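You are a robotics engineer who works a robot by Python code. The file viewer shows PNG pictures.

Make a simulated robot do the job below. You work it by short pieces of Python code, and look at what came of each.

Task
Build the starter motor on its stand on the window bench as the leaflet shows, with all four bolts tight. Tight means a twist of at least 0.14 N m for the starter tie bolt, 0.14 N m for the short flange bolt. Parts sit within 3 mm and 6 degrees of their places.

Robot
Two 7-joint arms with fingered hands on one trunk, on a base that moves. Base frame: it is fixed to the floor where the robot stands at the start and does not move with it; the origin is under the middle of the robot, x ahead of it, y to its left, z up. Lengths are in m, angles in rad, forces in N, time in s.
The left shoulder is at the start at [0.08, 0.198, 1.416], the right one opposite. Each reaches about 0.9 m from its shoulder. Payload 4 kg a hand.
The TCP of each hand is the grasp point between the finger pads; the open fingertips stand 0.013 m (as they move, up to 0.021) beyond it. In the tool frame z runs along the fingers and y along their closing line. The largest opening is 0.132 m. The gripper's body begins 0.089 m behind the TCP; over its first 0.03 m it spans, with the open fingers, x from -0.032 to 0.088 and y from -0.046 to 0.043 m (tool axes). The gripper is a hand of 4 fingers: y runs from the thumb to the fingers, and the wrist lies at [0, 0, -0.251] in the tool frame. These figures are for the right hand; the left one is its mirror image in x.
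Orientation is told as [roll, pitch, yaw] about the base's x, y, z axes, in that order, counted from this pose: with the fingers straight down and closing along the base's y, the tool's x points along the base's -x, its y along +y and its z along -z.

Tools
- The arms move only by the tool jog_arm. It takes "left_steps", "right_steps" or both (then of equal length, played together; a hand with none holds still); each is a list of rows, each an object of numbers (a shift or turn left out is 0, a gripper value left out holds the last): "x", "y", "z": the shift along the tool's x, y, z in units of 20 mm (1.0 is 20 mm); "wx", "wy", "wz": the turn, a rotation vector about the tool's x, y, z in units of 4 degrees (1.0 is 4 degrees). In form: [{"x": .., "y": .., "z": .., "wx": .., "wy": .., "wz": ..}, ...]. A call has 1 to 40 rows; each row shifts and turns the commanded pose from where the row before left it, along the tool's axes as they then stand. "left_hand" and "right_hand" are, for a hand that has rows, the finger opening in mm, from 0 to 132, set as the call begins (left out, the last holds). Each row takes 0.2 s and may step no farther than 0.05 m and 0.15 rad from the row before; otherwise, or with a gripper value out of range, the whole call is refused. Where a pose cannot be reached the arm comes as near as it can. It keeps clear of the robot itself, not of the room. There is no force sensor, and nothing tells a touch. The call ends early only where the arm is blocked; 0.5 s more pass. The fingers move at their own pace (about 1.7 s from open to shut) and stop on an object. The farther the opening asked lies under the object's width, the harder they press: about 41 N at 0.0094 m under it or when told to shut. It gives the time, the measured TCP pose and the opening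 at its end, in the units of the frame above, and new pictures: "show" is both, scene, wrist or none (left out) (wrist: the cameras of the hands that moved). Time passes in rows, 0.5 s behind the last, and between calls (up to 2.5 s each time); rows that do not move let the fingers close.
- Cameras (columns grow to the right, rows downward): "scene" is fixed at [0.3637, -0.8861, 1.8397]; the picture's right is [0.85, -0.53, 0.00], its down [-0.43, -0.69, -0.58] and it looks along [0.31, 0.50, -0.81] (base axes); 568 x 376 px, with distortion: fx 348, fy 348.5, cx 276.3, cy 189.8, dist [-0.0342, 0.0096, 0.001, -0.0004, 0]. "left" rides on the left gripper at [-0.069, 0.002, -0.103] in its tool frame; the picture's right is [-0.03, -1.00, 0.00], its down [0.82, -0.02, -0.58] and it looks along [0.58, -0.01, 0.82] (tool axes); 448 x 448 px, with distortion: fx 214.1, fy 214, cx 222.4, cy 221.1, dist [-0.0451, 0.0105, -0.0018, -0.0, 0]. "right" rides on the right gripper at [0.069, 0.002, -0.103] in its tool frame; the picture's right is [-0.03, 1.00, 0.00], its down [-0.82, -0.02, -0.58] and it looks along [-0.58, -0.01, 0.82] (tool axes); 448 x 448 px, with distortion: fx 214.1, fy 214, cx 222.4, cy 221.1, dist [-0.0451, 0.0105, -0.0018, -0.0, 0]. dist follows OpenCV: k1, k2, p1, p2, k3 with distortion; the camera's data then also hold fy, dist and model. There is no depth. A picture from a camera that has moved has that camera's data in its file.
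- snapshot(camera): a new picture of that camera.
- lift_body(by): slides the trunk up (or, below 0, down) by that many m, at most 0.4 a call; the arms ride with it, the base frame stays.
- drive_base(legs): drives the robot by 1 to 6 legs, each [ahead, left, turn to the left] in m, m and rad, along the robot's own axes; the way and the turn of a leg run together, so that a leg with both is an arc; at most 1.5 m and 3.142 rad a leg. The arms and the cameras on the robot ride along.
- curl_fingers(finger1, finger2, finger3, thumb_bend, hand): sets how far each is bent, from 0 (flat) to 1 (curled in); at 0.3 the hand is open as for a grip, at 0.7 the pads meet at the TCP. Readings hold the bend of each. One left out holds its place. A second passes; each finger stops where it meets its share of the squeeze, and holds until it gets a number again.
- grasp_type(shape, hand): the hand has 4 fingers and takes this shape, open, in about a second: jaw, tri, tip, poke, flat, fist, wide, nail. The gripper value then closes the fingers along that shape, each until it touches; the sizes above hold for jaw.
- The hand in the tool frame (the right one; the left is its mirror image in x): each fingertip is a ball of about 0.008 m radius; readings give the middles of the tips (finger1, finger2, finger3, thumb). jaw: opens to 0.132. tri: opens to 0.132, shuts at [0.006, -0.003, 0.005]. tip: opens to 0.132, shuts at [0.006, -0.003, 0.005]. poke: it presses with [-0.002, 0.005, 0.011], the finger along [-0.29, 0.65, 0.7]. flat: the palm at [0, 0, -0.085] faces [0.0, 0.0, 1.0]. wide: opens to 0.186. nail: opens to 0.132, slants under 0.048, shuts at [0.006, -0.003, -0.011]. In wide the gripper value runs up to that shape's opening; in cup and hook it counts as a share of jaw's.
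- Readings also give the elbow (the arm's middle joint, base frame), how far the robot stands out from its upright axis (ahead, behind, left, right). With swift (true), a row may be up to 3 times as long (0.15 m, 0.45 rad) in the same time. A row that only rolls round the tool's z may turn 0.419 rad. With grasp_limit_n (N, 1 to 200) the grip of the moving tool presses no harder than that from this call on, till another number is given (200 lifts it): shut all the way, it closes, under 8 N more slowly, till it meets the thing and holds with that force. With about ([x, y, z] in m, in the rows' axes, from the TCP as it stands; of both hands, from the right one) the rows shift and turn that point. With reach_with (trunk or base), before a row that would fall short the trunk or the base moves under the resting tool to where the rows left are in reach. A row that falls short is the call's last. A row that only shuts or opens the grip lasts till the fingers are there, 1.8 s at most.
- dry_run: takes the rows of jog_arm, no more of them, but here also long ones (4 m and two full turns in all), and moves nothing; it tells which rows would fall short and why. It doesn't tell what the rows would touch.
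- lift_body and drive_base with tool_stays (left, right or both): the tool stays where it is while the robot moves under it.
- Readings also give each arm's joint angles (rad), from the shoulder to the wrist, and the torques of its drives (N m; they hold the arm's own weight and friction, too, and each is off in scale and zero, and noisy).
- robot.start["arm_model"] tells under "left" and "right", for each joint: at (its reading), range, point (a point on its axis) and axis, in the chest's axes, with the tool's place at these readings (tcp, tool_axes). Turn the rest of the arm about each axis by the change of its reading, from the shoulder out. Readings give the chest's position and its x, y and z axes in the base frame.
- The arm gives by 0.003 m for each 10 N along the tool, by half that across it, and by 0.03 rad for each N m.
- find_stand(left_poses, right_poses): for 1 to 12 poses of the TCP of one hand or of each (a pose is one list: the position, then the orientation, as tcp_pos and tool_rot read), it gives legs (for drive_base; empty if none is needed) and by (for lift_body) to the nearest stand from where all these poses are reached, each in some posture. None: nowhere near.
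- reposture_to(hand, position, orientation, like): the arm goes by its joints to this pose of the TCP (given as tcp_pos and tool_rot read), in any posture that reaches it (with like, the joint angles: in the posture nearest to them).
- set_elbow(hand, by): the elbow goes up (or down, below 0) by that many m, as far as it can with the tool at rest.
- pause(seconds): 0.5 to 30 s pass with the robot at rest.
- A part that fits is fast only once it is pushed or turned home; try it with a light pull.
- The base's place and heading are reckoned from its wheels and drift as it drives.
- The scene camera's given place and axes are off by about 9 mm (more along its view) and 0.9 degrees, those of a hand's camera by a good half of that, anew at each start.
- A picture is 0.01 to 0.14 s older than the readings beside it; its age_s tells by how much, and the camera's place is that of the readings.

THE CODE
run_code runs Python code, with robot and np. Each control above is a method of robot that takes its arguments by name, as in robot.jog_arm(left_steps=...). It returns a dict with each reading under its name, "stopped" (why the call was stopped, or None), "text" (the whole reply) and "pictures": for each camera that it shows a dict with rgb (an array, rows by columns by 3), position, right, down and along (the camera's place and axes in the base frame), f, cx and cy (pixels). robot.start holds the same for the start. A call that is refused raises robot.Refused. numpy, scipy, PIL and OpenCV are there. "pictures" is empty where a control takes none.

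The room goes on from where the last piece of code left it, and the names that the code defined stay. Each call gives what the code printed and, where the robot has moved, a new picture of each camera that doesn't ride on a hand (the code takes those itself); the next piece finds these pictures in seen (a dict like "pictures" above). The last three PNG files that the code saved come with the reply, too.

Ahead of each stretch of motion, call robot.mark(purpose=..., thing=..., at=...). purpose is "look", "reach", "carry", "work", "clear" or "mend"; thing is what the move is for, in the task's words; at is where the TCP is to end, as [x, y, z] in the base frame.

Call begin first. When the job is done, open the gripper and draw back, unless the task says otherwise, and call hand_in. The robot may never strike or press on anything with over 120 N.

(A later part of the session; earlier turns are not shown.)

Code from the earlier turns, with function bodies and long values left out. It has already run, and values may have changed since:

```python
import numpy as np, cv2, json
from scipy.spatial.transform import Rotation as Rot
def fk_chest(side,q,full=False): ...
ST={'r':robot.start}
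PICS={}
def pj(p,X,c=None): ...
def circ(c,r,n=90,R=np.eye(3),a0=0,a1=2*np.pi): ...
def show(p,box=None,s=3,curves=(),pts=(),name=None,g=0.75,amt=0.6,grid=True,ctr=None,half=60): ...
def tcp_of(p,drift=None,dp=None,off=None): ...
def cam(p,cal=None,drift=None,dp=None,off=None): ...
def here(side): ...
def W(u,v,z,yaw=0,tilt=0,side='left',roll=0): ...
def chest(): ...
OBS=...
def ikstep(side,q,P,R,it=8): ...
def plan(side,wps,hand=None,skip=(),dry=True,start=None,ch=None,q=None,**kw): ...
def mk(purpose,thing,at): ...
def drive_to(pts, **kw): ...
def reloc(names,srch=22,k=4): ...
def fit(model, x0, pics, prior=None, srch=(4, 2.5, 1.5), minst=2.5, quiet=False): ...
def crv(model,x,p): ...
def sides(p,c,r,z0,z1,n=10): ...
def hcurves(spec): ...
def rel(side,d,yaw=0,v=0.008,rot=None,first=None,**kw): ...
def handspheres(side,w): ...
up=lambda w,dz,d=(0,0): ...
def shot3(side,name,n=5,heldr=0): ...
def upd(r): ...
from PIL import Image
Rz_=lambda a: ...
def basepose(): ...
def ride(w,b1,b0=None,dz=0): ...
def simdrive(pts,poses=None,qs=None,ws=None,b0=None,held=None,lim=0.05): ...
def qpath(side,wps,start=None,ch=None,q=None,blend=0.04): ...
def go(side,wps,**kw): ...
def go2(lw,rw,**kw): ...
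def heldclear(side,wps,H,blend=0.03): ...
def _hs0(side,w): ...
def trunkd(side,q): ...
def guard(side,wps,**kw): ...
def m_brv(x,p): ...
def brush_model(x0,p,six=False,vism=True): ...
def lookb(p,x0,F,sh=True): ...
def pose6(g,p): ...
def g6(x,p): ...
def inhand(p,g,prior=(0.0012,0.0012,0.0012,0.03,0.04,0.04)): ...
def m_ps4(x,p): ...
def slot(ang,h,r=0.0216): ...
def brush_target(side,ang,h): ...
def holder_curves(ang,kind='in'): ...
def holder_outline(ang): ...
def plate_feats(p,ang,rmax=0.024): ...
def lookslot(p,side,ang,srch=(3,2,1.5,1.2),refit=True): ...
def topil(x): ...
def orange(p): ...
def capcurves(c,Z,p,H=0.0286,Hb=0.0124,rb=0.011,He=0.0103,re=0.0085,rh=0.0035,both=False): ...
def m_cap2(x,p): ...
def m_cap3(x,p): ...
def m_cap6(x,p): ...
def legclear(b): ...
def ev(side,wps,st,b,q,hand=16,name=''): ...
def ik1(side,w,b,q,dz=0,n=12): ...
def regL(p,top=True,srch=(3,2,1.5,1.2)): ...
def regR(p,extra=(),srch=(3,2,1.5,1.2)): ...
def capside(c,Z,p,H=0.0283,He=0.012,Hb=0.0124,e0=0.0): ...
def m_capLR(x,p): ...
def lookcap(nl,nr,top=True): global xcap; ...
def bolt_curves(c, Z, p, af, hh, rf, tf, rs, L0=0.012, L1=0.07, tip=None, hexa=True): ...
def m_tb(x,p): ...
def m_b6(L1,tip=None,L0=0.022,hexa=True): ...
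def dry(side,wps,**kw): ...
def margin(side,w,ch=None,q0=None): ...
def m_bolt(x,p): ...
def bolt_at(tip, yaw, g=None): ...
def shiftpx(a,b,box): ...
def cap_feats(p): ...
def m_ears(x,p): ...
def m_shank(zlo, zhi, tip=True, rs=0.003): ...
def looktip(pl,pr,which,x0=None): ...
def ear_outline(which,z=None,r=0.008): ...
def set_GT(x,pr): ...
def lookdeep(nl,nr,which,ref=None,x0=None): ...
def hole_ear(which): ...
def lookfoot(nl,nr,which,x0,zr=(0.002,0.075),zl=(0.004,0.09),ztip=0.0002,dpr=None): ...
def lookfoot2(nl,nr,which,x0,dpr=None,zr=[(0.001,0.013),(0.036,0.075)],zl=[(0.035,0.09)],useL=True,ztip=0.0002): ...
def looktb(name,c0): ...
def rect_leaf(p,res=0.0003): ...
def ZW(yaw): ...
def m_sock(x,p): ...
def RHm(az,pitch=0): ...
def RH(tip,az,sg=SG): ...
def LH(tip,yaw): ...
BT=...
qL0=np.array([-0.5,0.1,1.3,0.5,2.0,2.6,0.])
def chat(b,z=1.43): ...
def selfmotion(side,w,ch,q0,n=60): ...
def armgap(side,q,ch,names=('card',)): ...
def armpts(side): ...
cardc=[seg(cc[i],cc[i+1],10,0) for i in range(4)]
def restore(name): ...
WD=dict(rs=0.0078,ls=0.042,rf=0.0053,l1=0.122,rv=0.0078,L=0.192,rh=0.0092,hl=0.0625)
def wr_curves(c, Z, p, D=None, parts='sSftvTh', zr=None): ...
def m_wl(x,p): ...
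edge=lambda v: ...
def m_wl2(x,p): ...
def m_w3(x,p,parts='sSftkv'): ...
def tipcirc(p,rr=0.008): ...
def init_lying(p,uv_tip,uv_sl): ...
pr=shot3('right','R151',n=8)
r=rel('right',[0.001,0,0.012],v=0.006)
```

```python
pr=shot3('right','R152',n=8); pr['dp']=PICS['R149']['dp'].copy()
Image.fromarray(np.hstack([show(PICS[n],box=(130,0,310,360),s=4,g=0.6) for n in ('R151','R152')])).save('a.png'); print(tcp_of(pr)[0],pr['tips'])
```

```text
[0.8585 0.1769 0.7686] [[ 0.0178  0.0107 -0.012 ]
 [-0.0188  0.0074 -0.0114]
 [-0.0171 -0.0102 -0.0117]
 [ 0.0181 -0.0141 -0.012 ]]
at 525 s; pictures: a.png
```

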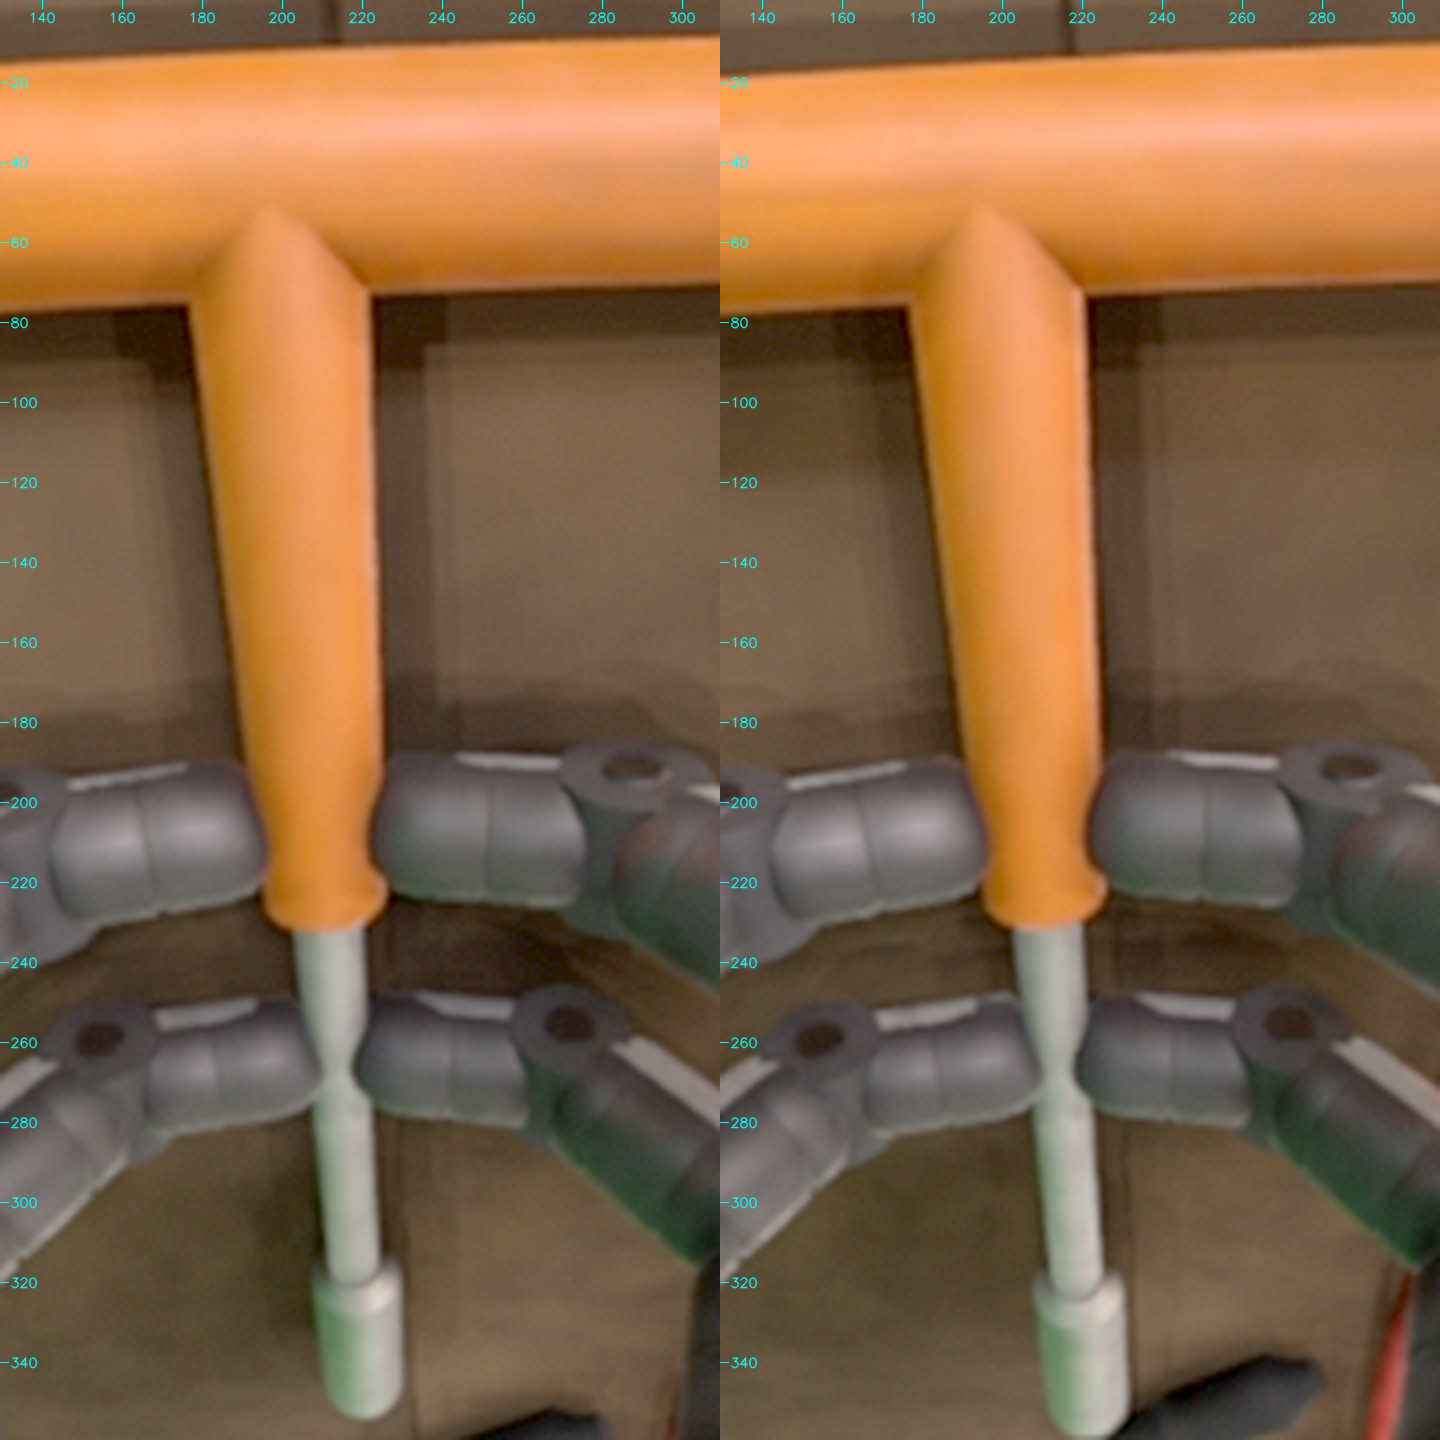

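```python
def okuv(p,k,M=None):
    uv=pj(p,k); o=cam(p); w=((uv[:,1]<444)&(uv[:,1]>4)&(uv[:,0]<444)&(uv[:,0]>4)&((k-o[0])@o[1][:,2]>0.02)).astype(float)
    if M is not None: i=np.clip(np.round(uv).astype(int),0,447); w*=(M[i[:,1],i[:,0]]==0)
    return (k,w)
ZR0=np.array([[0,0,1.],[-1,0,0],[0,-1,0]])  # wrench axes in the right tool frame: x handle, z shaft = tool x
def wr_from(x,P,R):  # x: tip in tool frame (3), small turn (3, tool axes)
    return P+R@x[:3],R@Rot.from_rotvec(x[3:6]).as_matrix()@ZR0
def wr_R(c,Z,p,parts='sSkfvh'):
    D=dict(WD); C=wr_curves(c,Z,p,D,parts.replace('v',''),zr=[(0.052,0.082),(0.108,0.119)])
    if 'v' in parts:
        q={'_o':Z.T@(cam(p)[0]-c)}; C+=[k@Z.T+c for k in sides(q,[0,0,0],D['rv'],0.143,0.175,9)]
    return [okuv(p,k) for k in C]
def fit_inhand(p,x0,parts='sSfvh',srch=(4,3,2,1.5),name='a.png'):
    P,R=tcp_of(p); m=lambda x,p:wr_R(*wr_from(x,P,R),p,parts)
    x=fit(m,x0,[p],prior=[0.003,0.003,0.004,0.05,0.05,0.05],srch=srch)
    c,Z=Rot.from_rotvec(x[3:]).as_matrix()@ZR0[:,2],None
    print('axis at pairs (y,z) mm',[((x[:3]+c*(k-x[0])/c[0])[1:]*1000).round(1) for k in (-0.018,0.018)],'tip x',round(x[0]*1000,1),'turn deg',np.degrees(x[3:]).round(2))
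    if name: show(p,box=(20,0,420,380),s=3,curves=crv(m,x,p),name=name)
    return x
XH=fit_inhand(PICS['R151'],np.array([-0.1145,-0.001,-0.0115,0,0,0]),name=None)
XH=fit_inhand(pr,XH+[0,0,-0.003,0,-0.03,0])
def RO(phi,az):
    f,a=np.radians([phi,az]); d=np.array([np.cos(a),np.sin(a),0]); x=d*np.cos(f)+np.array([0,0,np.sin(f)]); z=d*np.sin(f)-np.array([0,0,np.cos(f)]); return np.c_[x,np.cross(z,x),z]
def RH(tip,az,xh=None):
    xh=XH if xh is None else xh; Zt=Rot.from_rotvec(xh[3:6]).as_matrix()@ZR0; R=RHm(az); ax=R@Zt[:,2]; R=Rot.from_rotvec(np.cross(ax,[0,0,1])).as_matrix()@R
    return (np.array(tip,float)-R@xh[:3],R)
HW=np.array([[-0.114+s,0,-0.011,0.008] for s in np.arange(0,0.192,0.012)]+[[0.077,y,-0.011,0.008] for y in np.arange(-0.056,0.057,0.014)])
BW=np.array([0.10,-0.66,np.radians(30)]); b0=basepose()
wf=ride(RH([0.594,-0.475,1.07],90),b0,BW); print(wf[0])
wps=[(np.array([0.865,0.18,0.90]),RO(8,-88)),(np.array([0.865,0.19,1.04]),RO(38,-68)),(np.array([0.86,0.22,1.14]),RO(70,-30)),(np.array([0.84,0.27,1.18]),RO(88,15)),wf]
plan('right',wps,hand=10,blend=0.05); heldclear('right',wps,HW,0.05); Q=qpath('right',wps,blend=0.05); print(Q[::4].round(2)); print('card',[round(armgap('right',k,chest()),3) for k in Q[:24:2]],'guard',guard('right',wps))
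```

```text
fit [-113.9   -1.2  -12.3   27.9  -14.1    0.9] +- [0.05 0.11 0.25 6.79 2.29 0.8 ] rms px 0.23 n 94
axis at pairs (y,z) mm [array([ -1.1, -11. ]), array([ -1.1, -10.5])] tip x -113.9 turn deg [ 1.6  -0.81  0.05]
fit [-113.8   -0.4  -16.6   21.2  -51.9   -5.8] +- [0.07 0.12 0.25 6.29 2.44 0.8 ] rms px 0.22 n 92
axis at pairs (y,z) mm [array([ -1. , -11.6]), array([-1.2, -9.7])] tip x -113.8 turn deg [ 1.21 -2.97 -0.33]
a.png R152 box (20, 0, 420, 380) s 3
[0.7992 0.3522 1.1845]
right 28 rows; right hand would fall short: row 21, 22, 23, 24, 25, 26, 27 (row 21: joint 2, 5 at its end (1 is at the shoulder); short by 0.011 m and 0.14 rad; another posture of the arm reaches the last pose; with reach_with the robot looks for a place from which the rows are in reach) | close: {('hand', 'bench'): (0.021, 0), ('hand', 'wrench'): (0.003, 0), ('arm', 'card'): (0.005, 0)} of 60 | ik 0.0666 [ 0.3  -0.68  1.32  1.05  2.07 -1.6   0.59]
held clear {'bench': (0.015, 0), 'wrench': (-0.002, 0), 'whandle': (-0.003, 0)}
[[ 0.12  0.49  0.32  0.39  2.72  1.45 -0.42]
 [ 0.1   0.33  0.54  0.47  2.61  1.62 -0.47]
 [ 0.07  0.23  0.7   0.52  2.5   1.76 -0.53]
 [ 0.04  0.16  0.84  0.55  2.38  1.88 -0.59]
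 [-0.03  0.08  0.97  0.57  2.22  1.97 -0.66]
 [-0.1   0.01  1.1   0.58  2.04  2.03 -0.74]
 [-0.18 -0.06  1.21  0.59  1.88  2.06 -0.82]
 [-0.26 -0.21  1.32  0.68  1.75  1.99 -0.88]
 [-0.34 -0.46  1.4   0.89  1.71  1.77 -0.89]
 [-0.38 -0.69  1.41  1.12  1.71  1.47 -0.88]
 [-0.33 -0.91  1.37  1.36  1.88  1.05 -0.84]
 [-0.18 -1.09  1.36  1.48  2.27  0.51 -0.93]
 [-0.12 -1.15  1.36  1.45  2.77  0.13 -1.26]
 [ 0.23 -1.07  1.38  1.38  1.66 -0.86  0.41]
 [ 0.3  -0.86  1.35  1.2   1.91 -1.31  0.5 ]]
card [np.float64(0.005), np.float64(0.014), np.float64(0.025), np.float64(0.038), np.float64(0.051), np.float64(0.064), np.float64(0.076), np.float64(0.088), np.float64(0.099), np.float64(0.11), np.float64(0.12), np.float64(0.129)] guard 0.035
at 525 s; pictures: scene, a.png
```

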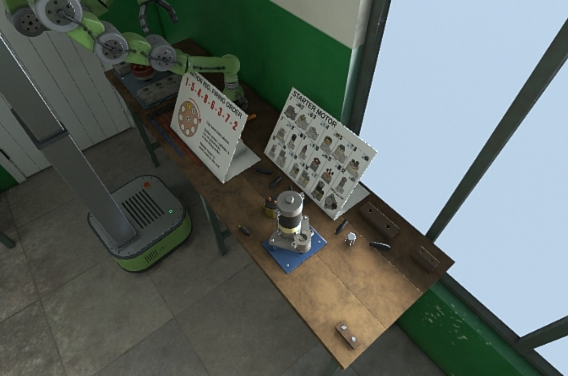

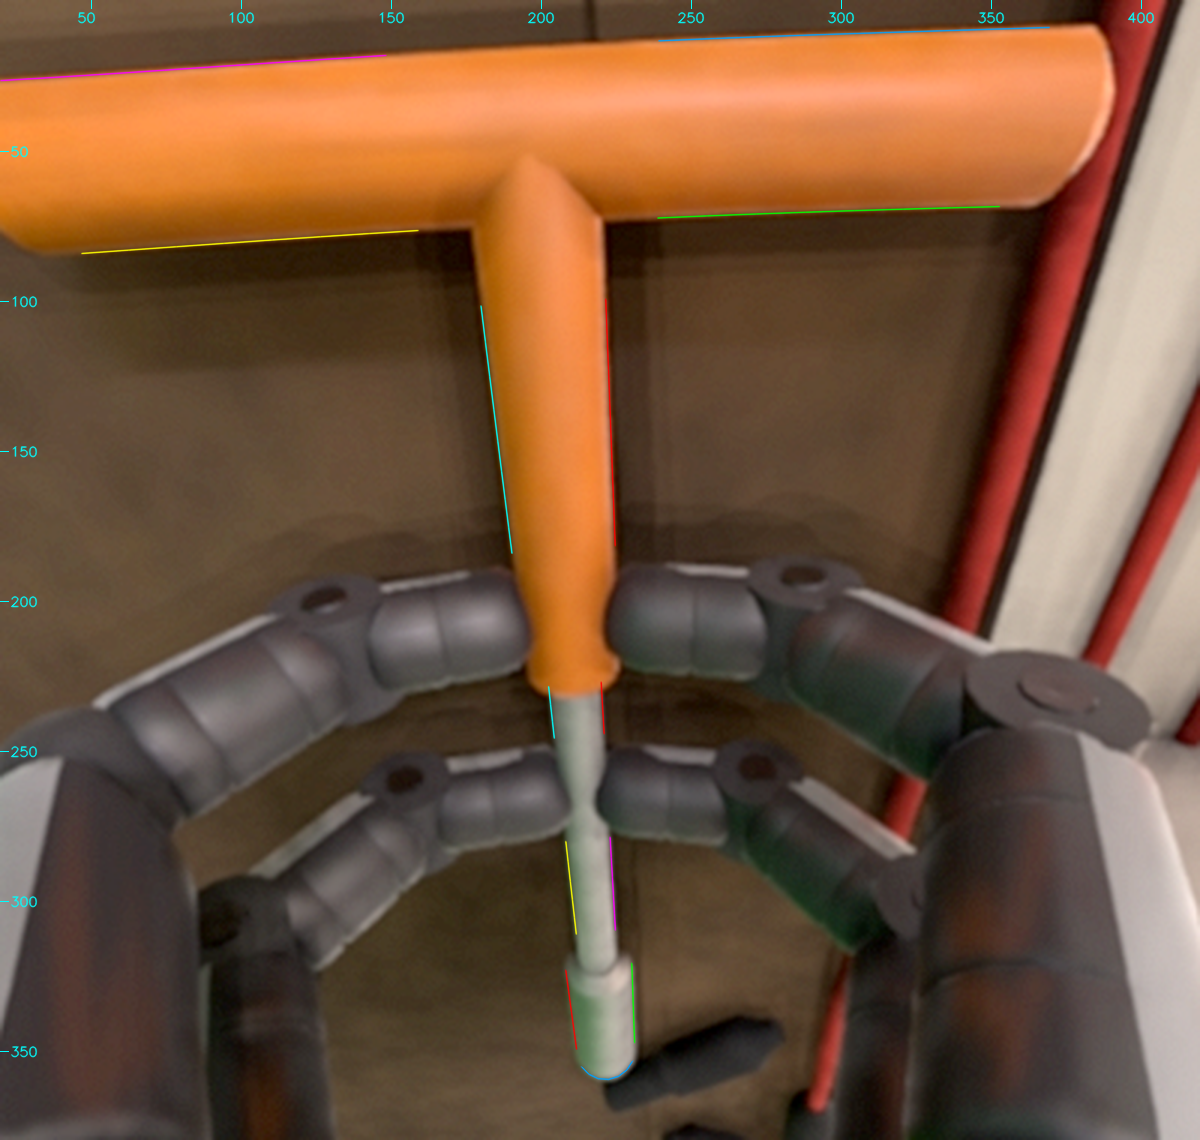

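```python
def byw(wrist,R): return (np.array(wrist,float)+0.251*R[:,2],R)
def relp(b,x,y,z): return np.r_[b[:2],0]+Rz_(b[2])@[x,y,z]
h0=np.degrees(b0[2])
wA=byw(relp(b0,0.44,-0.17,1.185),RO(90,h0-55)); print(wA[0])
wps=[(np.array([0.866,0.178,0.89]),RO(6,-90)),(np.array([0.872,0.15,1.03]),RO(40,-78)),(np.array([0.875,0.09,1.14]),RO(74,-60)),wA]
plan('right',wps,hand=10,blend=0.06,skip=('wrench','whandle')); heldclear('right',wps,HW,0.06); Q=qpath('right',wps,blend=0.06); print(Q[::4].round(2),Q[-1].round(2)); print('guard',guard('right',wps,blend=0.06),[margin('right',w,q0=Q[len(Q)//2])[0] for w in wps])
def armsph(side,q,ch,w):
    C,CR=ch; P,R,pts,_=fk_chest(side,q,True); pp=pts@CR.T+C; H=handspheres(side,w)
    return np.r_[np.c_[(H[:,:3]@R.T+P)@CR.T+C,H[:,3]],[np.r_[pp[a]+(pp[b]-pp[a])*t,r] for a,b,r in ((2,3,0.058),(3,4,0.05),(4,5,0.045)) for t in np.linspace(0,1,7)]]
def armarm(ql,qr,ch,wl,wr,held=None):
    A=armsph('left',ql,ch,wl); B=armsph('right',qr,ch,wr)
    if held is not None:
        P,R=fk_chest('right',qr); B=np.r_[B,np.c_[(held[:,:3]@R.T+P)@ch[1].T+ch[0],held[:,3]]]
    return round(float((np.linalg.norm(A[:,None,:3]-B[None,:,:3],axis=2)-A[:,3][:,None]-B[:,3][None]).min()),3)
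qL=np.array(ST['r']['left_joint angles']); print([armarm(qL,k,chest(),0.11,0.01,HW) for k in Q[::4]])
# part 2 at the motor
chW=chat(BW,1.425); wA2=ride(wA,BW,b0); print(wA2[0])
for lift in (0,25):
  for wx,wz in ((0.44,1.17),(0.50,1.13)):
    w2=[byw(relp(BW,wx,-0.20,wz),RO(90+lift*0.7,30-25)),byw(relp(BW,wx,-0.24,wz),RO(90+lift,30+5)),byw(relp(BW,(wx+0.4)/2+0.01,-0.28,wz),RO(90+lift*0.5,30+35)),RH([0.594,-0.475,1.02],90)]
    Q2=qpath('right',w2,start=wA2,ch=chW,q=Q[-1],blend=0.06); print(lift,wx,wz,'guard',round(min(trunkd('right',k) for k in Q2),3),'maxstep',np.abs(np.diff(Q2,axis=0)).max().round(2),'j6min',np.abs(Q2[:,5]).min().round(2),Q2[-1].round(2))
```

```text
[0.8847 0.0615 1.185 ]
right 17 rows; every row is in reach | close: {('hand', 'bench'): (0.021, 0), ('arm', 'card'): (0.005, 0)} of 45 | ik 0.0003 [-0.08 -0.57  1.31  0.99  1.32  1.23 -0.52]
held clear {'bench': (0.015, 0), 'wrench': (-0.002, 0), 'whandle': (-0.003, 0)}
[[ 0.12  0.49  0.31  0.39  2.72  1.45 -0.42]
 [ 0.1   0.34  0.53  0.47  2.62  1.62 -0.47]
 [ 0.08  0.24  0.69  0.52  2.51  1.76 -0.52]
 [ 0.05  0.17  0.82  0.54  2.38  1.87 -0.57]
 [-0.01  0.12  0.94  0.55  2.2   1.97 -0.62]
 [-0.07  0.08  1.05  0.53  2.    2.03 -0.68]
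 [-0.12  0.03  1.14  0.52  1.81  2.07 -0.74]
 [-0.17 -0.05  1.22  0.55  1.65  2.04 -0.78]
 [-0.19 -0.18  1.29  0.63  1.53  1.93 -0.79]
 [-0.19 -0.32  1.33  0.74  1.44  1.77 -0.77]
 [-0.16 -0.46  1.34  0.86  1.38  1.54 -0.69]
 [-0.08 -0.57  1.31  0.99  1.32  1.23 -0.52]] [-0.08 -0.57  1.31  0.99  1.32  1.23 -0.52]
guard 0.095 [np.float64(0.546), np.float64(0.68), np.float64(1.056), np.float64(0.962)]
[0.245, 0.236, 0.225, 0.211, 0.193, 0.169, 0.148, 0.132, 0.126, 0.133, 0.147, 0.168]
[ 0.7935 -0.6933  1.185 ]
0 0.44 1.17 guard 0.055 maxstep 0.15 j6min 0.02 [ 0.31 -0.72  1.58  0.51  2.16 -1.64  0.28]
0 0.5 1.13 guard 0.074 maxstep 0.08 j6min 0.02 [ 0.31 -0.58  1.13  1.    2.11 -1.62  0.47]
25 0.44 1.17 guard 0.093 maxstep 0.9 j6min 0.03 [ 0.31  0.19 -0.43  2.04  2.05 -1.61  0.71]
25 0.5 1.13 guard 0.093 maxstep 0.31 j6min 0.28 [ 0.31 -0.44  0.83  1.27 -2.02  1.62  2.74]
at 525 s; pictures: scene
```

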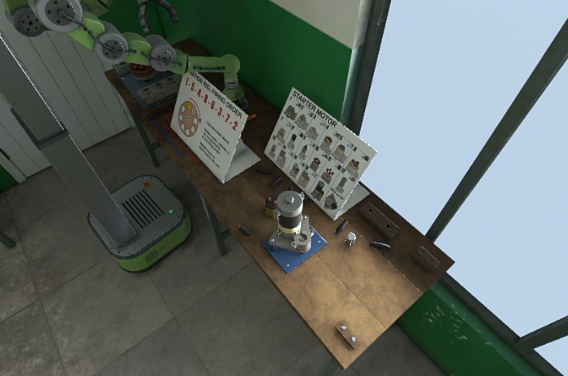

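```python
wA=byw(relp(b0,0.46,-0.17,1.185),RO(90,h0-55)); wps[-1]=wA; wps[-2]=(np.array([0.885,0.09,1.14]),RO(74,-60))
t_=dry('right',wps,blend=0.06,w=0.13); print(t_); assert 'every row' in t_
OBS_W={k:OBS.pop(k) for k in ('wrench','whandle')}
r=go('right',wps,blend=0.06,w=0.13,v=0.035); print(r['right_fingertips'])
```

```text
every row is in reach
right 18 rows; at [0.9015 0.0634 1.1854] err mm [-3.1 -0.   0.4] deg [-0.26 -0.29 -0.28] grip 0.007 q [-0.082, -0.468, 1.243, 0.96, 1.314, 1.236, -0.522] t 528.9
[[0.0178, 0.0107, -0.012], [-0.0181, 0.0082, -0.0101], [-0.0171, -0.0102, -0.0117], [0.0182, -0.0133, -0.0121]]
at 529 s; pictures: scene
```

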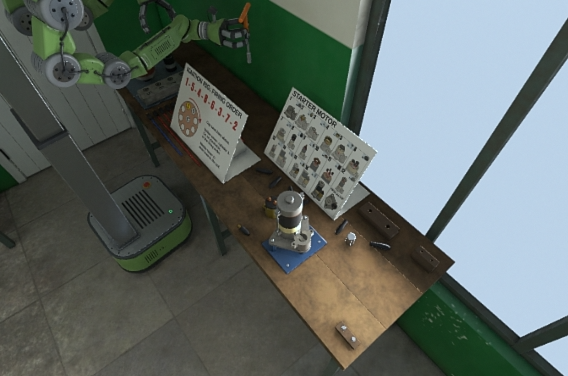

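```python
pr=shot3('right','R153',n=8); pl=shot3('left','L190',n=8); pl['dp']=PICS['L185']['dp'].copy()
XH=fit_inhand(pr,XH,srch=(6,4,3,2,1.5)); P,R=tcp_of(pr); cw,Zw=wr_from(XH,P,R); print(cw,Zw[:,2])
show(pl,s=2,curves=wr_curves(cw,Zw,pl)+cardc,name='b.png');
```

```text
fit [-113.8    0.8  -10.3   30.9  -18.7  -14. ] +- [0.06 0.13 0.26 7.47 2.43 0.86] rms px 0.25 n 94
axis at pairs (y,z) mm [array([-0.5, -8.6]), array([-1. , -7.9])] tip x -113.8 turn deg [ 1.77 -1.07 -0.8 ]
a.png R153 box (20, 0, 420, 380) s 3
[0.8948 0.0703 1.0716] [ 0.0178 -0.0003  0.9998]
b.png L190 box (0, 0, 448, 448) s 2
at 529 s; pictures: a.png, b.png
```

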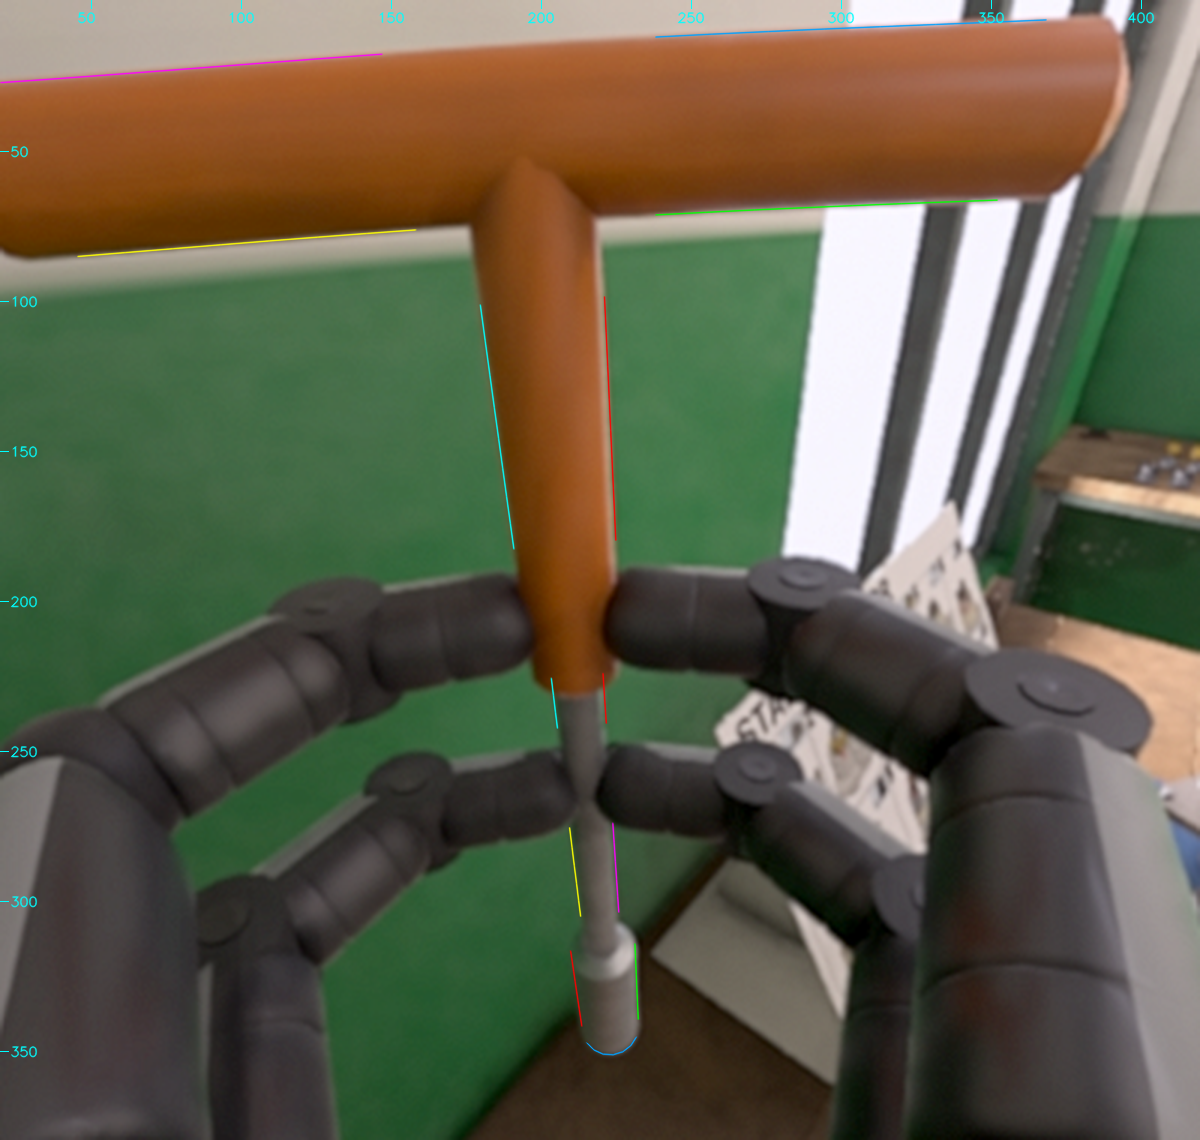

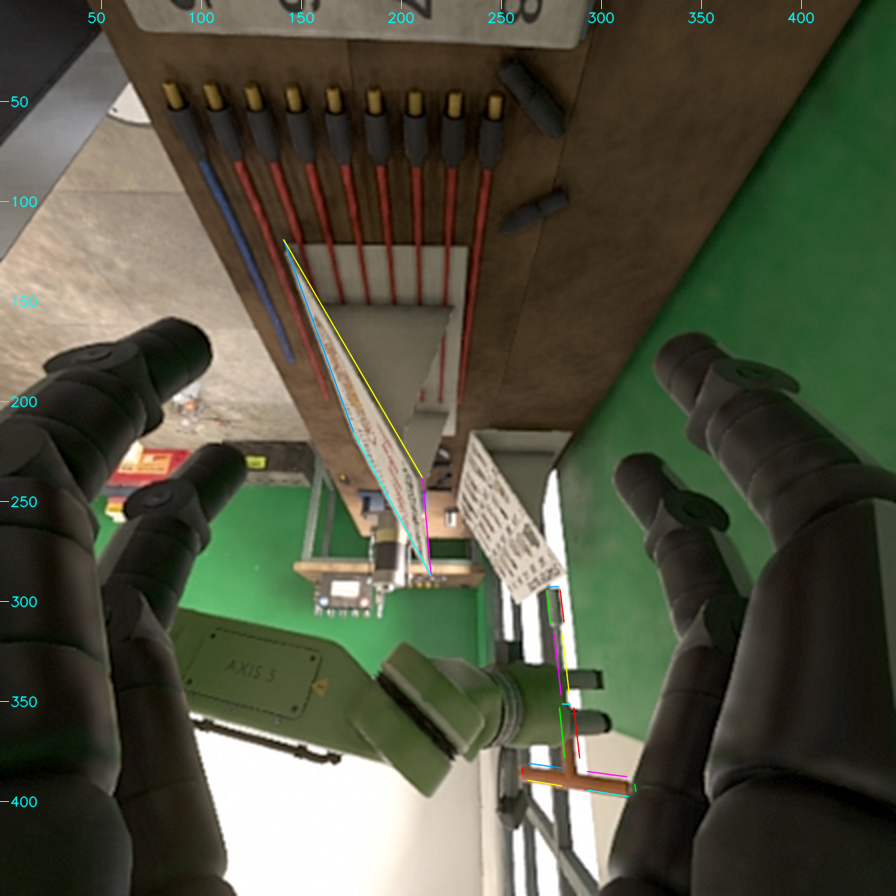

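```python
WL=0.1908
def LH(tip,yaw,dz=0.003): return W(tip[0],tip[1],tip[2]+WL+dz,yaw,0,'left')
qR0=np.array([0.3,-0.5,0.9,1.1,2.1,-1.6,0.5])
for b in [(0.10,-0.66,30),(0.11,-0.66,25),(0.10,-0.66,20),(0.10,-0.62,20),(0.11,-0.62,28),(0.10,-0.58,22),(0.11,-0.70,25)]:
    bb=(b[0],b[1],np.radians(b[2])); ch=chat(bb,1.425); o=[]
    for k in ('near','far'):
        ml=margin('left',LH(BT[k],-20),ch,qL0); S=selfmotion('left',LH(BT[k],-20),ch,ml[1]); j7=[s_[6] for s_ in S] or [0]
        mh=margin('left',up(LH(BT[k],-20),0.035),ch,qL0)
        qq=qR0.copy()
        for i in range(10): qq,e=ikstep('right',qq,ch[1].T@(RH(BT[k],90)[0]-ch[0]),ch[1].T@RH(BT[k],90)[1])
        S=selfmotion('right',RH(BT[k],90),ch,qq); gd=[trunkd('right',s_) for s_ in S]
        o.append('%s L%.2f (up %.2f) j7 %.2f..%.2f | R guard %.3f (%.3f..%.3f) q %s'%(k,ml[0],mh[0],min(j7),max(j7),trunkd('right',qq),min(gd),max(gd),qq.round(2)))
    print(b,legclear(np.array(bb)),'\n   '+'\n   '.join(o))
```

```text
(0.1, -0.66, 30) 0.13 
   near L0.23 (up 0.14) j7 0.01..0.31 | R guard 0.090 (0.063..0.191) q [ 0.32 -0.46  0.9   1.09  2.09 -1.63  0.45]
   far L0.42 (up 0.35) j7 0.14..0.50 | R guard 0.153 (0.142..0.237) q [ 0.36 -0.06  0.76  0.78  2.12 -1.69  0.43]
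(0.11, -0.66, 25) 0.115 
   near L0.17 (up 0.10) j7 -0.01..0.28 | R guard 0.095 (0.072..0.194) q [ 0.19 -0.44  0.89  1.08  2.07 -1.58  0.43]
   far L0.34 (up 0.26) j7 -0.01..0.43 | R guard 0.157 (0.146..0.240) q [ 0.24 -0.04  0.75  0.77  2.11 -1.65  0.41]
(0.1, -0.66, 20) 0.121 
   near L0.13 (up 0.06) j7 -0.00..0.28 | R guard 0.113 (0.094..0.207) q [ 0.08 -0.34  0.86  1.    2.06 -1.55  0.42]
   far L0.32 (up 0.24) j7 -0.01..0.42 | R guard 0.177 (0.170..0.250) q [ 0.14  0.08  0.69  0.67  2.1  -1.63  0.37]
(0.1, -0.62, 20) 0.14 
   near L0.15 (up 0.08) j7 0.10..0.37 | R guard 0.105 (0.083..0.203) q [ 0.19 -0.38  0.88  1.02  2.11 -1.7   0.48]
   far L0.32 (up 0.25) j7 0.07..0.50 | R guard 0.171 (0.164..0.251) q [ 0.22  0.05  0.71  0.69  2.14 -1.74  0.43]
(0.11, -0.62, 28) 0.144 
   near L0.21 (up 0.12) j7 0.07..0.38 | R guard 0.082 (0.054..0.190) q [ 0.38 -0.51  0.91  1.12  2.14 -1.77  0.51]
   far L0.37 (up 0.30) j7 0.07..0.54 | R guard 0.145 (0.133..0.236) q [ 0.41 -0.11  0.79  0.81  2.16 -1.8   0.49]
(0.1, -0.58, 22) 0.168 
   near L0.21 (up 0.11) j7 0.15..0.47 | R guard 0.096 (0.071..0.198) q [ 0.35 -0.42  0.89  1.05  2.19 -1.87  0.56]
   far L0.36 (up 0.29) j7 0.13..0.58 | R guard 0.164 (0.155..0.246) q [ 0.36  0.    0.74  0.72  2.19 -1.88  0.5 ]
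(0.11, -0.7, 25) 0.096 
   near L0.17 (up 0.10) j7 -0.05..0.22 | R guard 0.106 (0.085..0.200) q [ 0.08 -0.39  0.87  1.05  2.02 -1.44  0.37]
   far L0.33 (up 0.26) j7 -0.08..0.36 | R guard 0.164 (0.155..0.245) q [ 0.15  0.    0.73  0.74  2.07 -1.54  0.35]
at 529 s; pictures: none, as the robot has not moved
```

```python
BW=np.array([0.10,-0.66,np.radians(24)])
route=[(0.20,0.15,0),(0.14,-0.25,np.radians(6)),tuple(BW)]
best=simdrive(route,held={'right':HW},lim=0.08); assert min(v[0] for v in best.values())>0.025
mk('carry','socket wrench',[0.594,-0.465,1.11])
r=drive_to(route); print(r['right_fingertips'])
```

```text
drive clear: {(0.55, -0.02): (0.036, 13), ('left', 'card'): (0.048, 22)} of 60
stand 15 chest [ 0.1062 -0.6764  1.417 ] heading 0.535
[[0.0178, 0.0107, -0.012], [-0.0181, 0.0082, -0.0101], [-0.0171, -0.0102, -0.0117], [0.0182, -0.0133, -0.0121]]
at 536 s; pictures: scene
```

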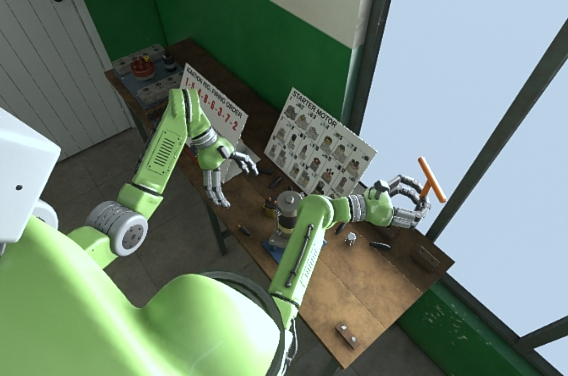

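```python
pr=shot3('right','R154',n=8,heldr=0); pl=shot3('left','L191',n=8)
Image.fromarray(np.hstack([show(PICS[n],box=(130,0,310,370),s=4,g=0.6) for n in ('R153','R154')])).save('a.png')
XH=fit_inhand(pr,XH,srch=(4,3,2,1.5),name=None)
reloc(['L191'],srch=16); print(basepose())
show(pl,s=2,curves=hcurves(['e-','e+'])+[circ([0.642,-0.475,0.991],0.0393)],name='b.png');
```

```text
fit [-111.8    0.8  -10.6   13.5  -73.3  -20.5] +- [0.12 0.16 0.27 7.37 3.33 1.03] rms px 0.38 n 86
axis at pairs (y,z) mm [array([-1.1, -3.8]), array([-1.9, -1.1])] tip x -111.8 turn deg [ 0.78 -4.2  -1.18]
L191 [('L94', 46, [-4.2, -1.5]), ('L91', 63, [-4.6, -3.0]), ('R3', 130, [-4.0, -2.9]), ('R1', 131, [-3.7, -2.3])]
L191 [('L94', 51, [-0.4, 0.1]), ('L91', 53, [-0.2, -0.2]), ('R3', 114, [0.2, -0.0]), ('R1', 109, [0.2, 0.0])]
drift 15 [ 6.2 -2.7  5.8]
L191 [ 0.  -0.   0.1 -1.2 -1.1  0. ]
[ 0.0973 -0.6726  0.4258]
b.png L191 box (0, 0, 448, 448) s 2
at 536 s; pictures: a.png, b.png
```

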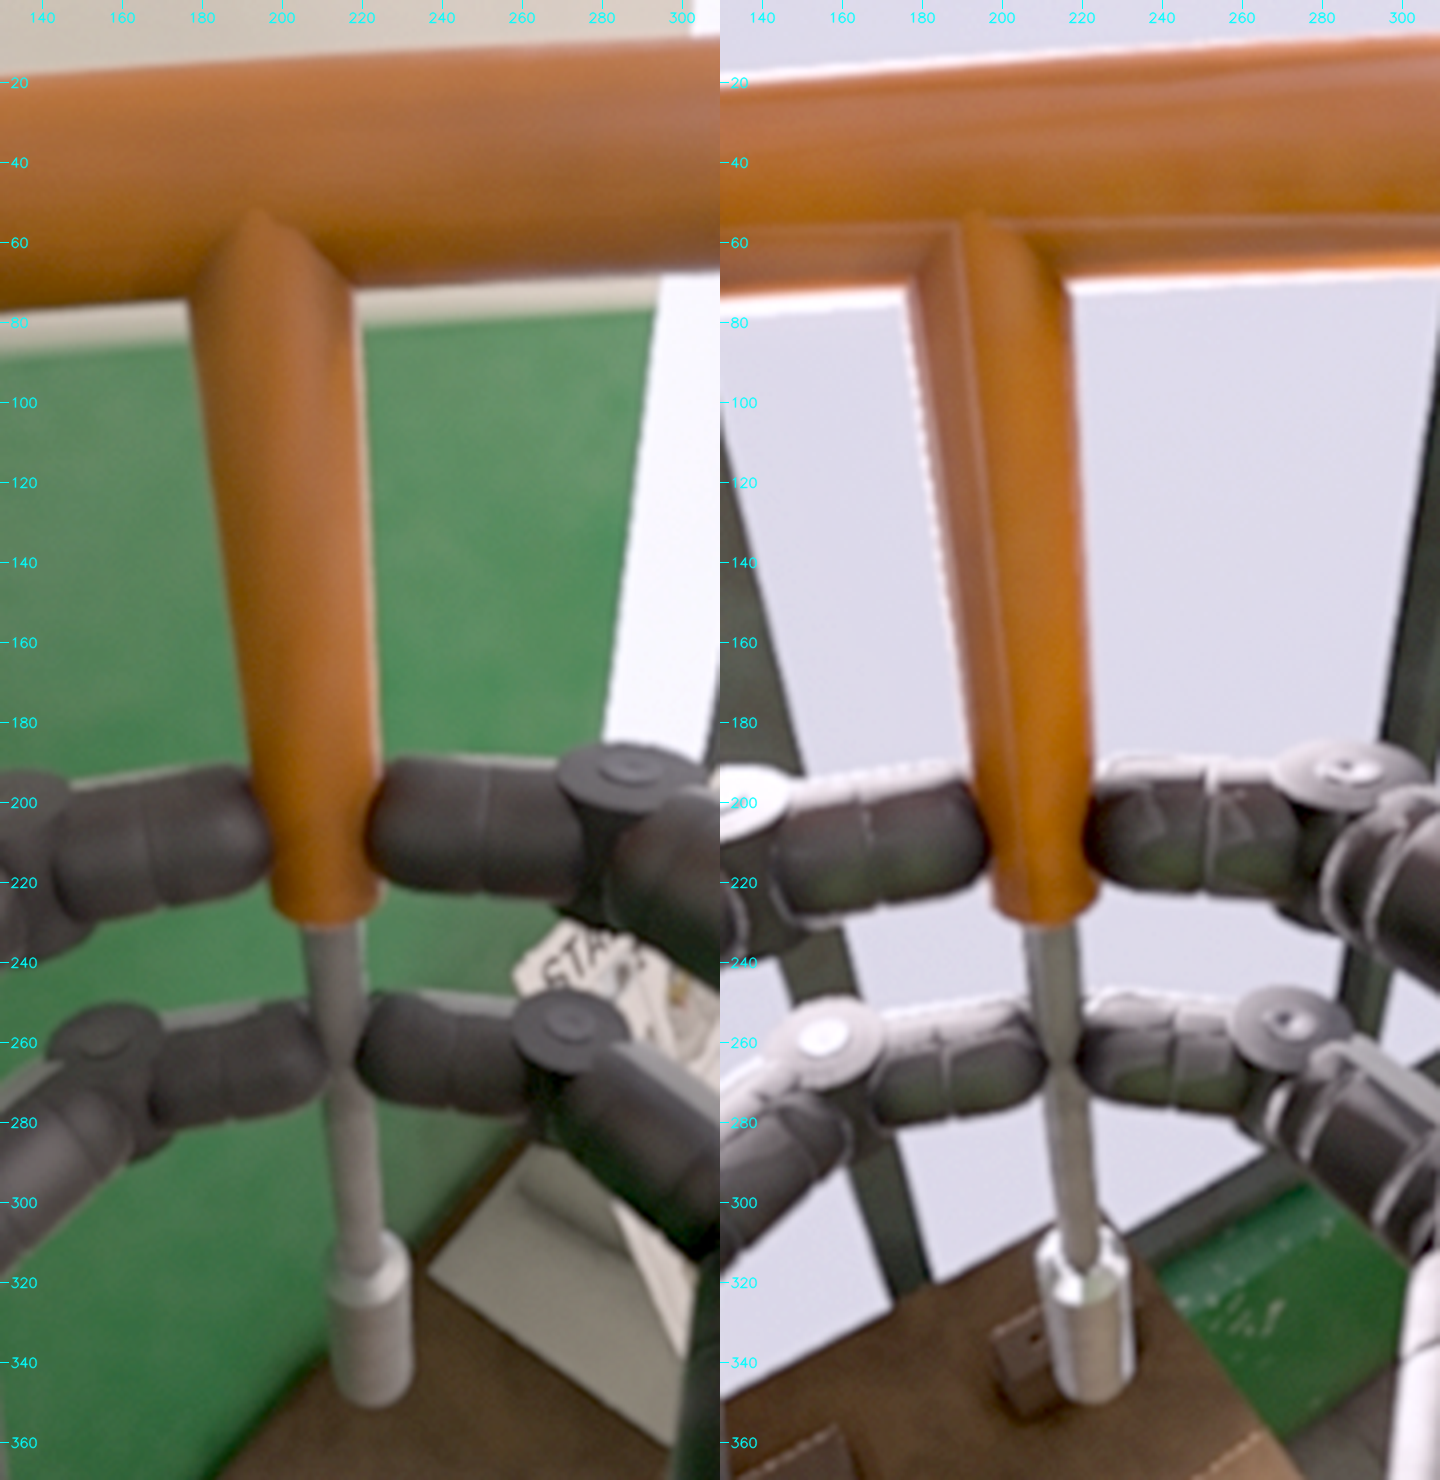

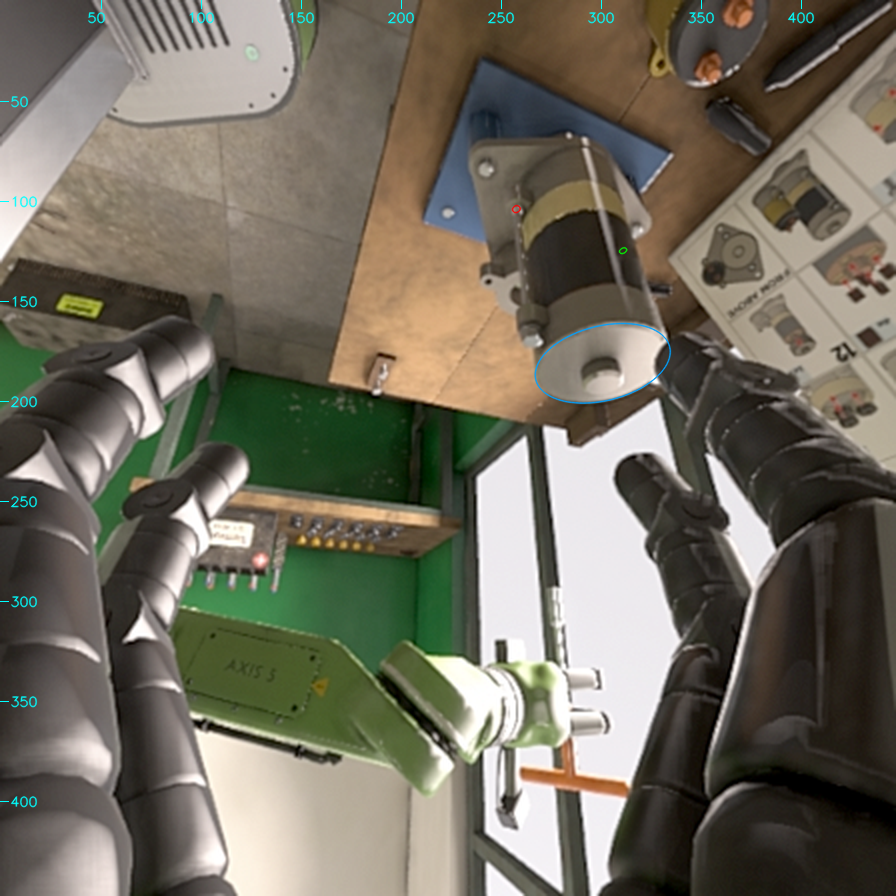

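```python
XH=np.array([-0.1138,0.0008,-0.0112,0.031,-0.012,-0.015])
b1=basepose(); h1=np.degrees(b1[2]); print(here('right')[0],here('left')[0],chest()[0])
wend=RH([0.594,-0.475,1.022],90); wr0=wend[0]-0.251*wend[1][:,2]; print('wrist rel',Rz_(-b1[2])@(wr0-np.r_[b1[:2],0]))
for wx,wz,lift in ((0.50,1.16,0),(0.53,1.16,0),(0.53,1.15,-6),(0.53,1.15,6),(0.53,1.13,25)):
    rw=[byw(relp(b1,wx-0.01,-0.19,wz+0.01),RO(90+lift*0.7,h1-28)),byw(relp(b1,wx,-0.21,wz),RO(90+lift,h1+3)),byw(relp(b1,wx-0.035,-0.24,wz-0.005),RO(90+lift*0.5,h1+36)),wend]
    Q2=qpath('right',rw,blend=0.06); print(wx,wz,lift,'guard',round(min(trunkd('right',k) for k in Q2),3),'maxstep',np.abs(np.diff(Q2,axis=0)).max().round(2),'j6min',np.abs(Q2[:,5]).min().round(2),Q2[-1].round(2),rw[1][0].round(3),dry('right',rw,blend=0.06,w=0.11)[:150])
lw=[W(0.465,-0.475,1.03,0,8,'left')]
plan('left',lw,hand=110); print(margin('left',lw[0]),guard('left',lw))
```

```text
[ 0.7981 -0.7724  1.1858] [ 0.5112 -0.4033  1.0969] [ 0.1018 -0.6737  1.417 ]
wrist rel [ 0.4352 -0.2452  1.133 ]
0.5 1.16 0 guard 0.074 maxstep 0.07 j6min 0.03 [ 0.13 -0.64  1.66  0.36  2.08 -1.52  0.26] [ 0.862 -0.542  1.16 ] every row is in reach
0.53 1.16 0 guard 0.074 maxstep 0.07 j6min 0.0 [ 0.13 -0.64  1.65  0.37  2.08 -1.52  0.26] [ 0.89  -0.529  1.16 ] every row is in reach
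0.53 1.15 -6 guard 0.074 maxstep 0.08 j6min 0.03 [ 0.13 -0.64  1.66  0.36  2.08 -1.52  0.26] [ 0.888 -0.53   1.124] every row is in reach
0.53 1.15 6 guard 0.096 maxstep 0.07 j6min 0.01 [ 0.13 -0.45  1.02  1.08  2.   -1.51  0.54] [ 0.888 -0.53   1.176] every row is in reach
0.53 1.13 25 guard 0.102 maxstep 0.24 j6min 0.28 [ 0.13 -0.41  0.93  1.16 -2.03  1.51  2.83] [ 0.869 -0.54   1.236] every row is in reach
left 12 rows; every row is in reach | close: {} of 17 | ik 0.0 [-0.47 -0.32  0.88  1.62  1.92  2.78  0.39]
(np.float64(0.4), array([-0.47, -0.54,  1.26,  1.33,  2.18,  2.46,  0.65]), np.float64(0.0)) 0.126
at 536 s; pictures: scene
```

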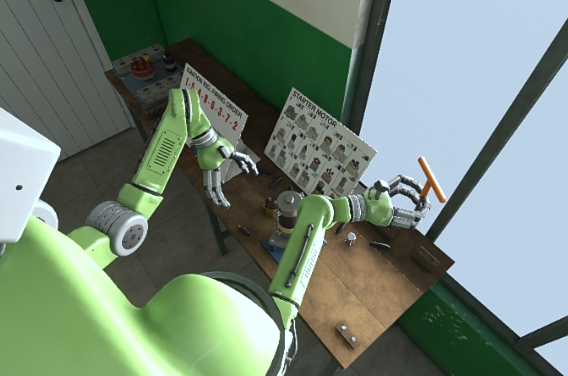

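```python
wx,wz,lift=0.52,1.155,6
rw=[byw(relp(b1,wx-0.01,-0.19,wz+0.01),RO(90+lift*0.7,h1-28)),byw(relp(b1,wx,-0.21,wz),RO(90+lift,h1+3)),byw(relp(b1,wx-0.035,-0.24,wz),RO(90+lift*0.5,h1+36)),wend]
hc=heldclear('right',rw,HW,0.06); qe=plan('right',rw,hand=10,blend=0.06,w=0.11); qle=plan('left',lw,hand=110)
print(armarm(qle,qe,chest(),0.11,0.01,HW),guard('right',rw,blend=0.06)); assert min([v[0] for v in hc.values()]+[1])>0.015
mk('carry','socket wrench',wend[0]-[0,0,0.04])
r=go2(lw,rw,w=0.11,blend=0.06); print(r['right_fingertips'])
```

```text
held clear {'ear2': (0.035, 95), 'comm': (0.016, 105), 'motor': (0.024, 110), 'ear1b': (0.02, 111), 'bolt1': (0.024, 111)}
right 22 rows; every row is in reach | close: {} of 56 | ik 0.0003 [ 0.13 -0.51  1.17  0.94  2.02 -1.51  0.48]
left 12 rows; every row is in reach | close: {} of 17 | ik 0.0 [-0.47 -0.32  0.88  1.62  1.92  2.78  0.39]
0.042 0.088
left 22 rows; at [ 0.4641 -0.4743  1.0308] err mm [-0.9  0.7  0.8] deg [-0.15  0.02 -0.05] grip 0.11 q [-0.463, -0.361, 0.904, 1.585, 2.047, 2.63, 0.52] t 540.6
right 22 rows; at [ 0.5963 -0.4659  1.1359] err mm [ 1.3 -0.8  0. ] deg [-0.11 -0.09 -0.14] grip 0.0066 q [0.122, -0.461, 1.072, 0.979, 2.016, -1.51, 0.471] t 540.6
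[[0.0178, 0.0107, -0.012], [-0.0181, 0.0082, -0.0101], [-0.0174, -0.0082, -0.0121], [0.0182, -0.0133, -0.0121]]
at 541 s; pictures: scene
```

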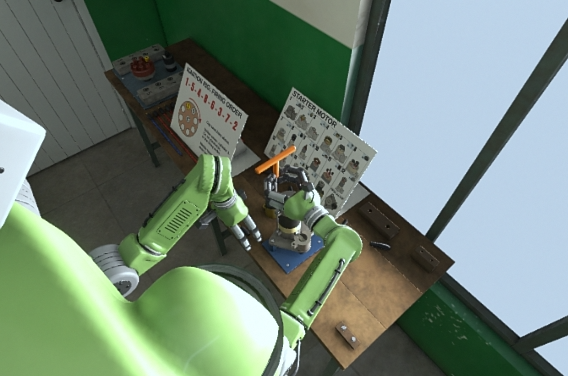

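```python
pr=shot3('right','R155',n=10); pl=shot3('left','L192',n=10)
P,R=tcp_of(pr); cw,Zw=wr_from(XH,P,R); mot=lambda p:hcurves(['e-','s-','s+'])+[circ([0.642,-0.475,0.991],0.0393),circ([0.594,-0.475,0.986],0.0058)]
Image.fromarray(np.hstack([show(pl,s=2,curves=wr_curves(cw,Zw,pl)+mot(pl)),show(pr,s=2,curves=mot(pr))])).save('a.png'); print(cw,Zw[:,2])
Image.fromarray(np.hstack([show(pl,ctr=[0.594,-0.475,1.0],half=40,s=11),show(pr,ctr=[0.594,-0.475,1.0],half=40,s=11)])).save('b.png')
```

```text
[ 0.5955 -0.476   1.022 ] [-0.0016  0.0019  1.    ]
at 541 s; pictures: a.png, b.png
```

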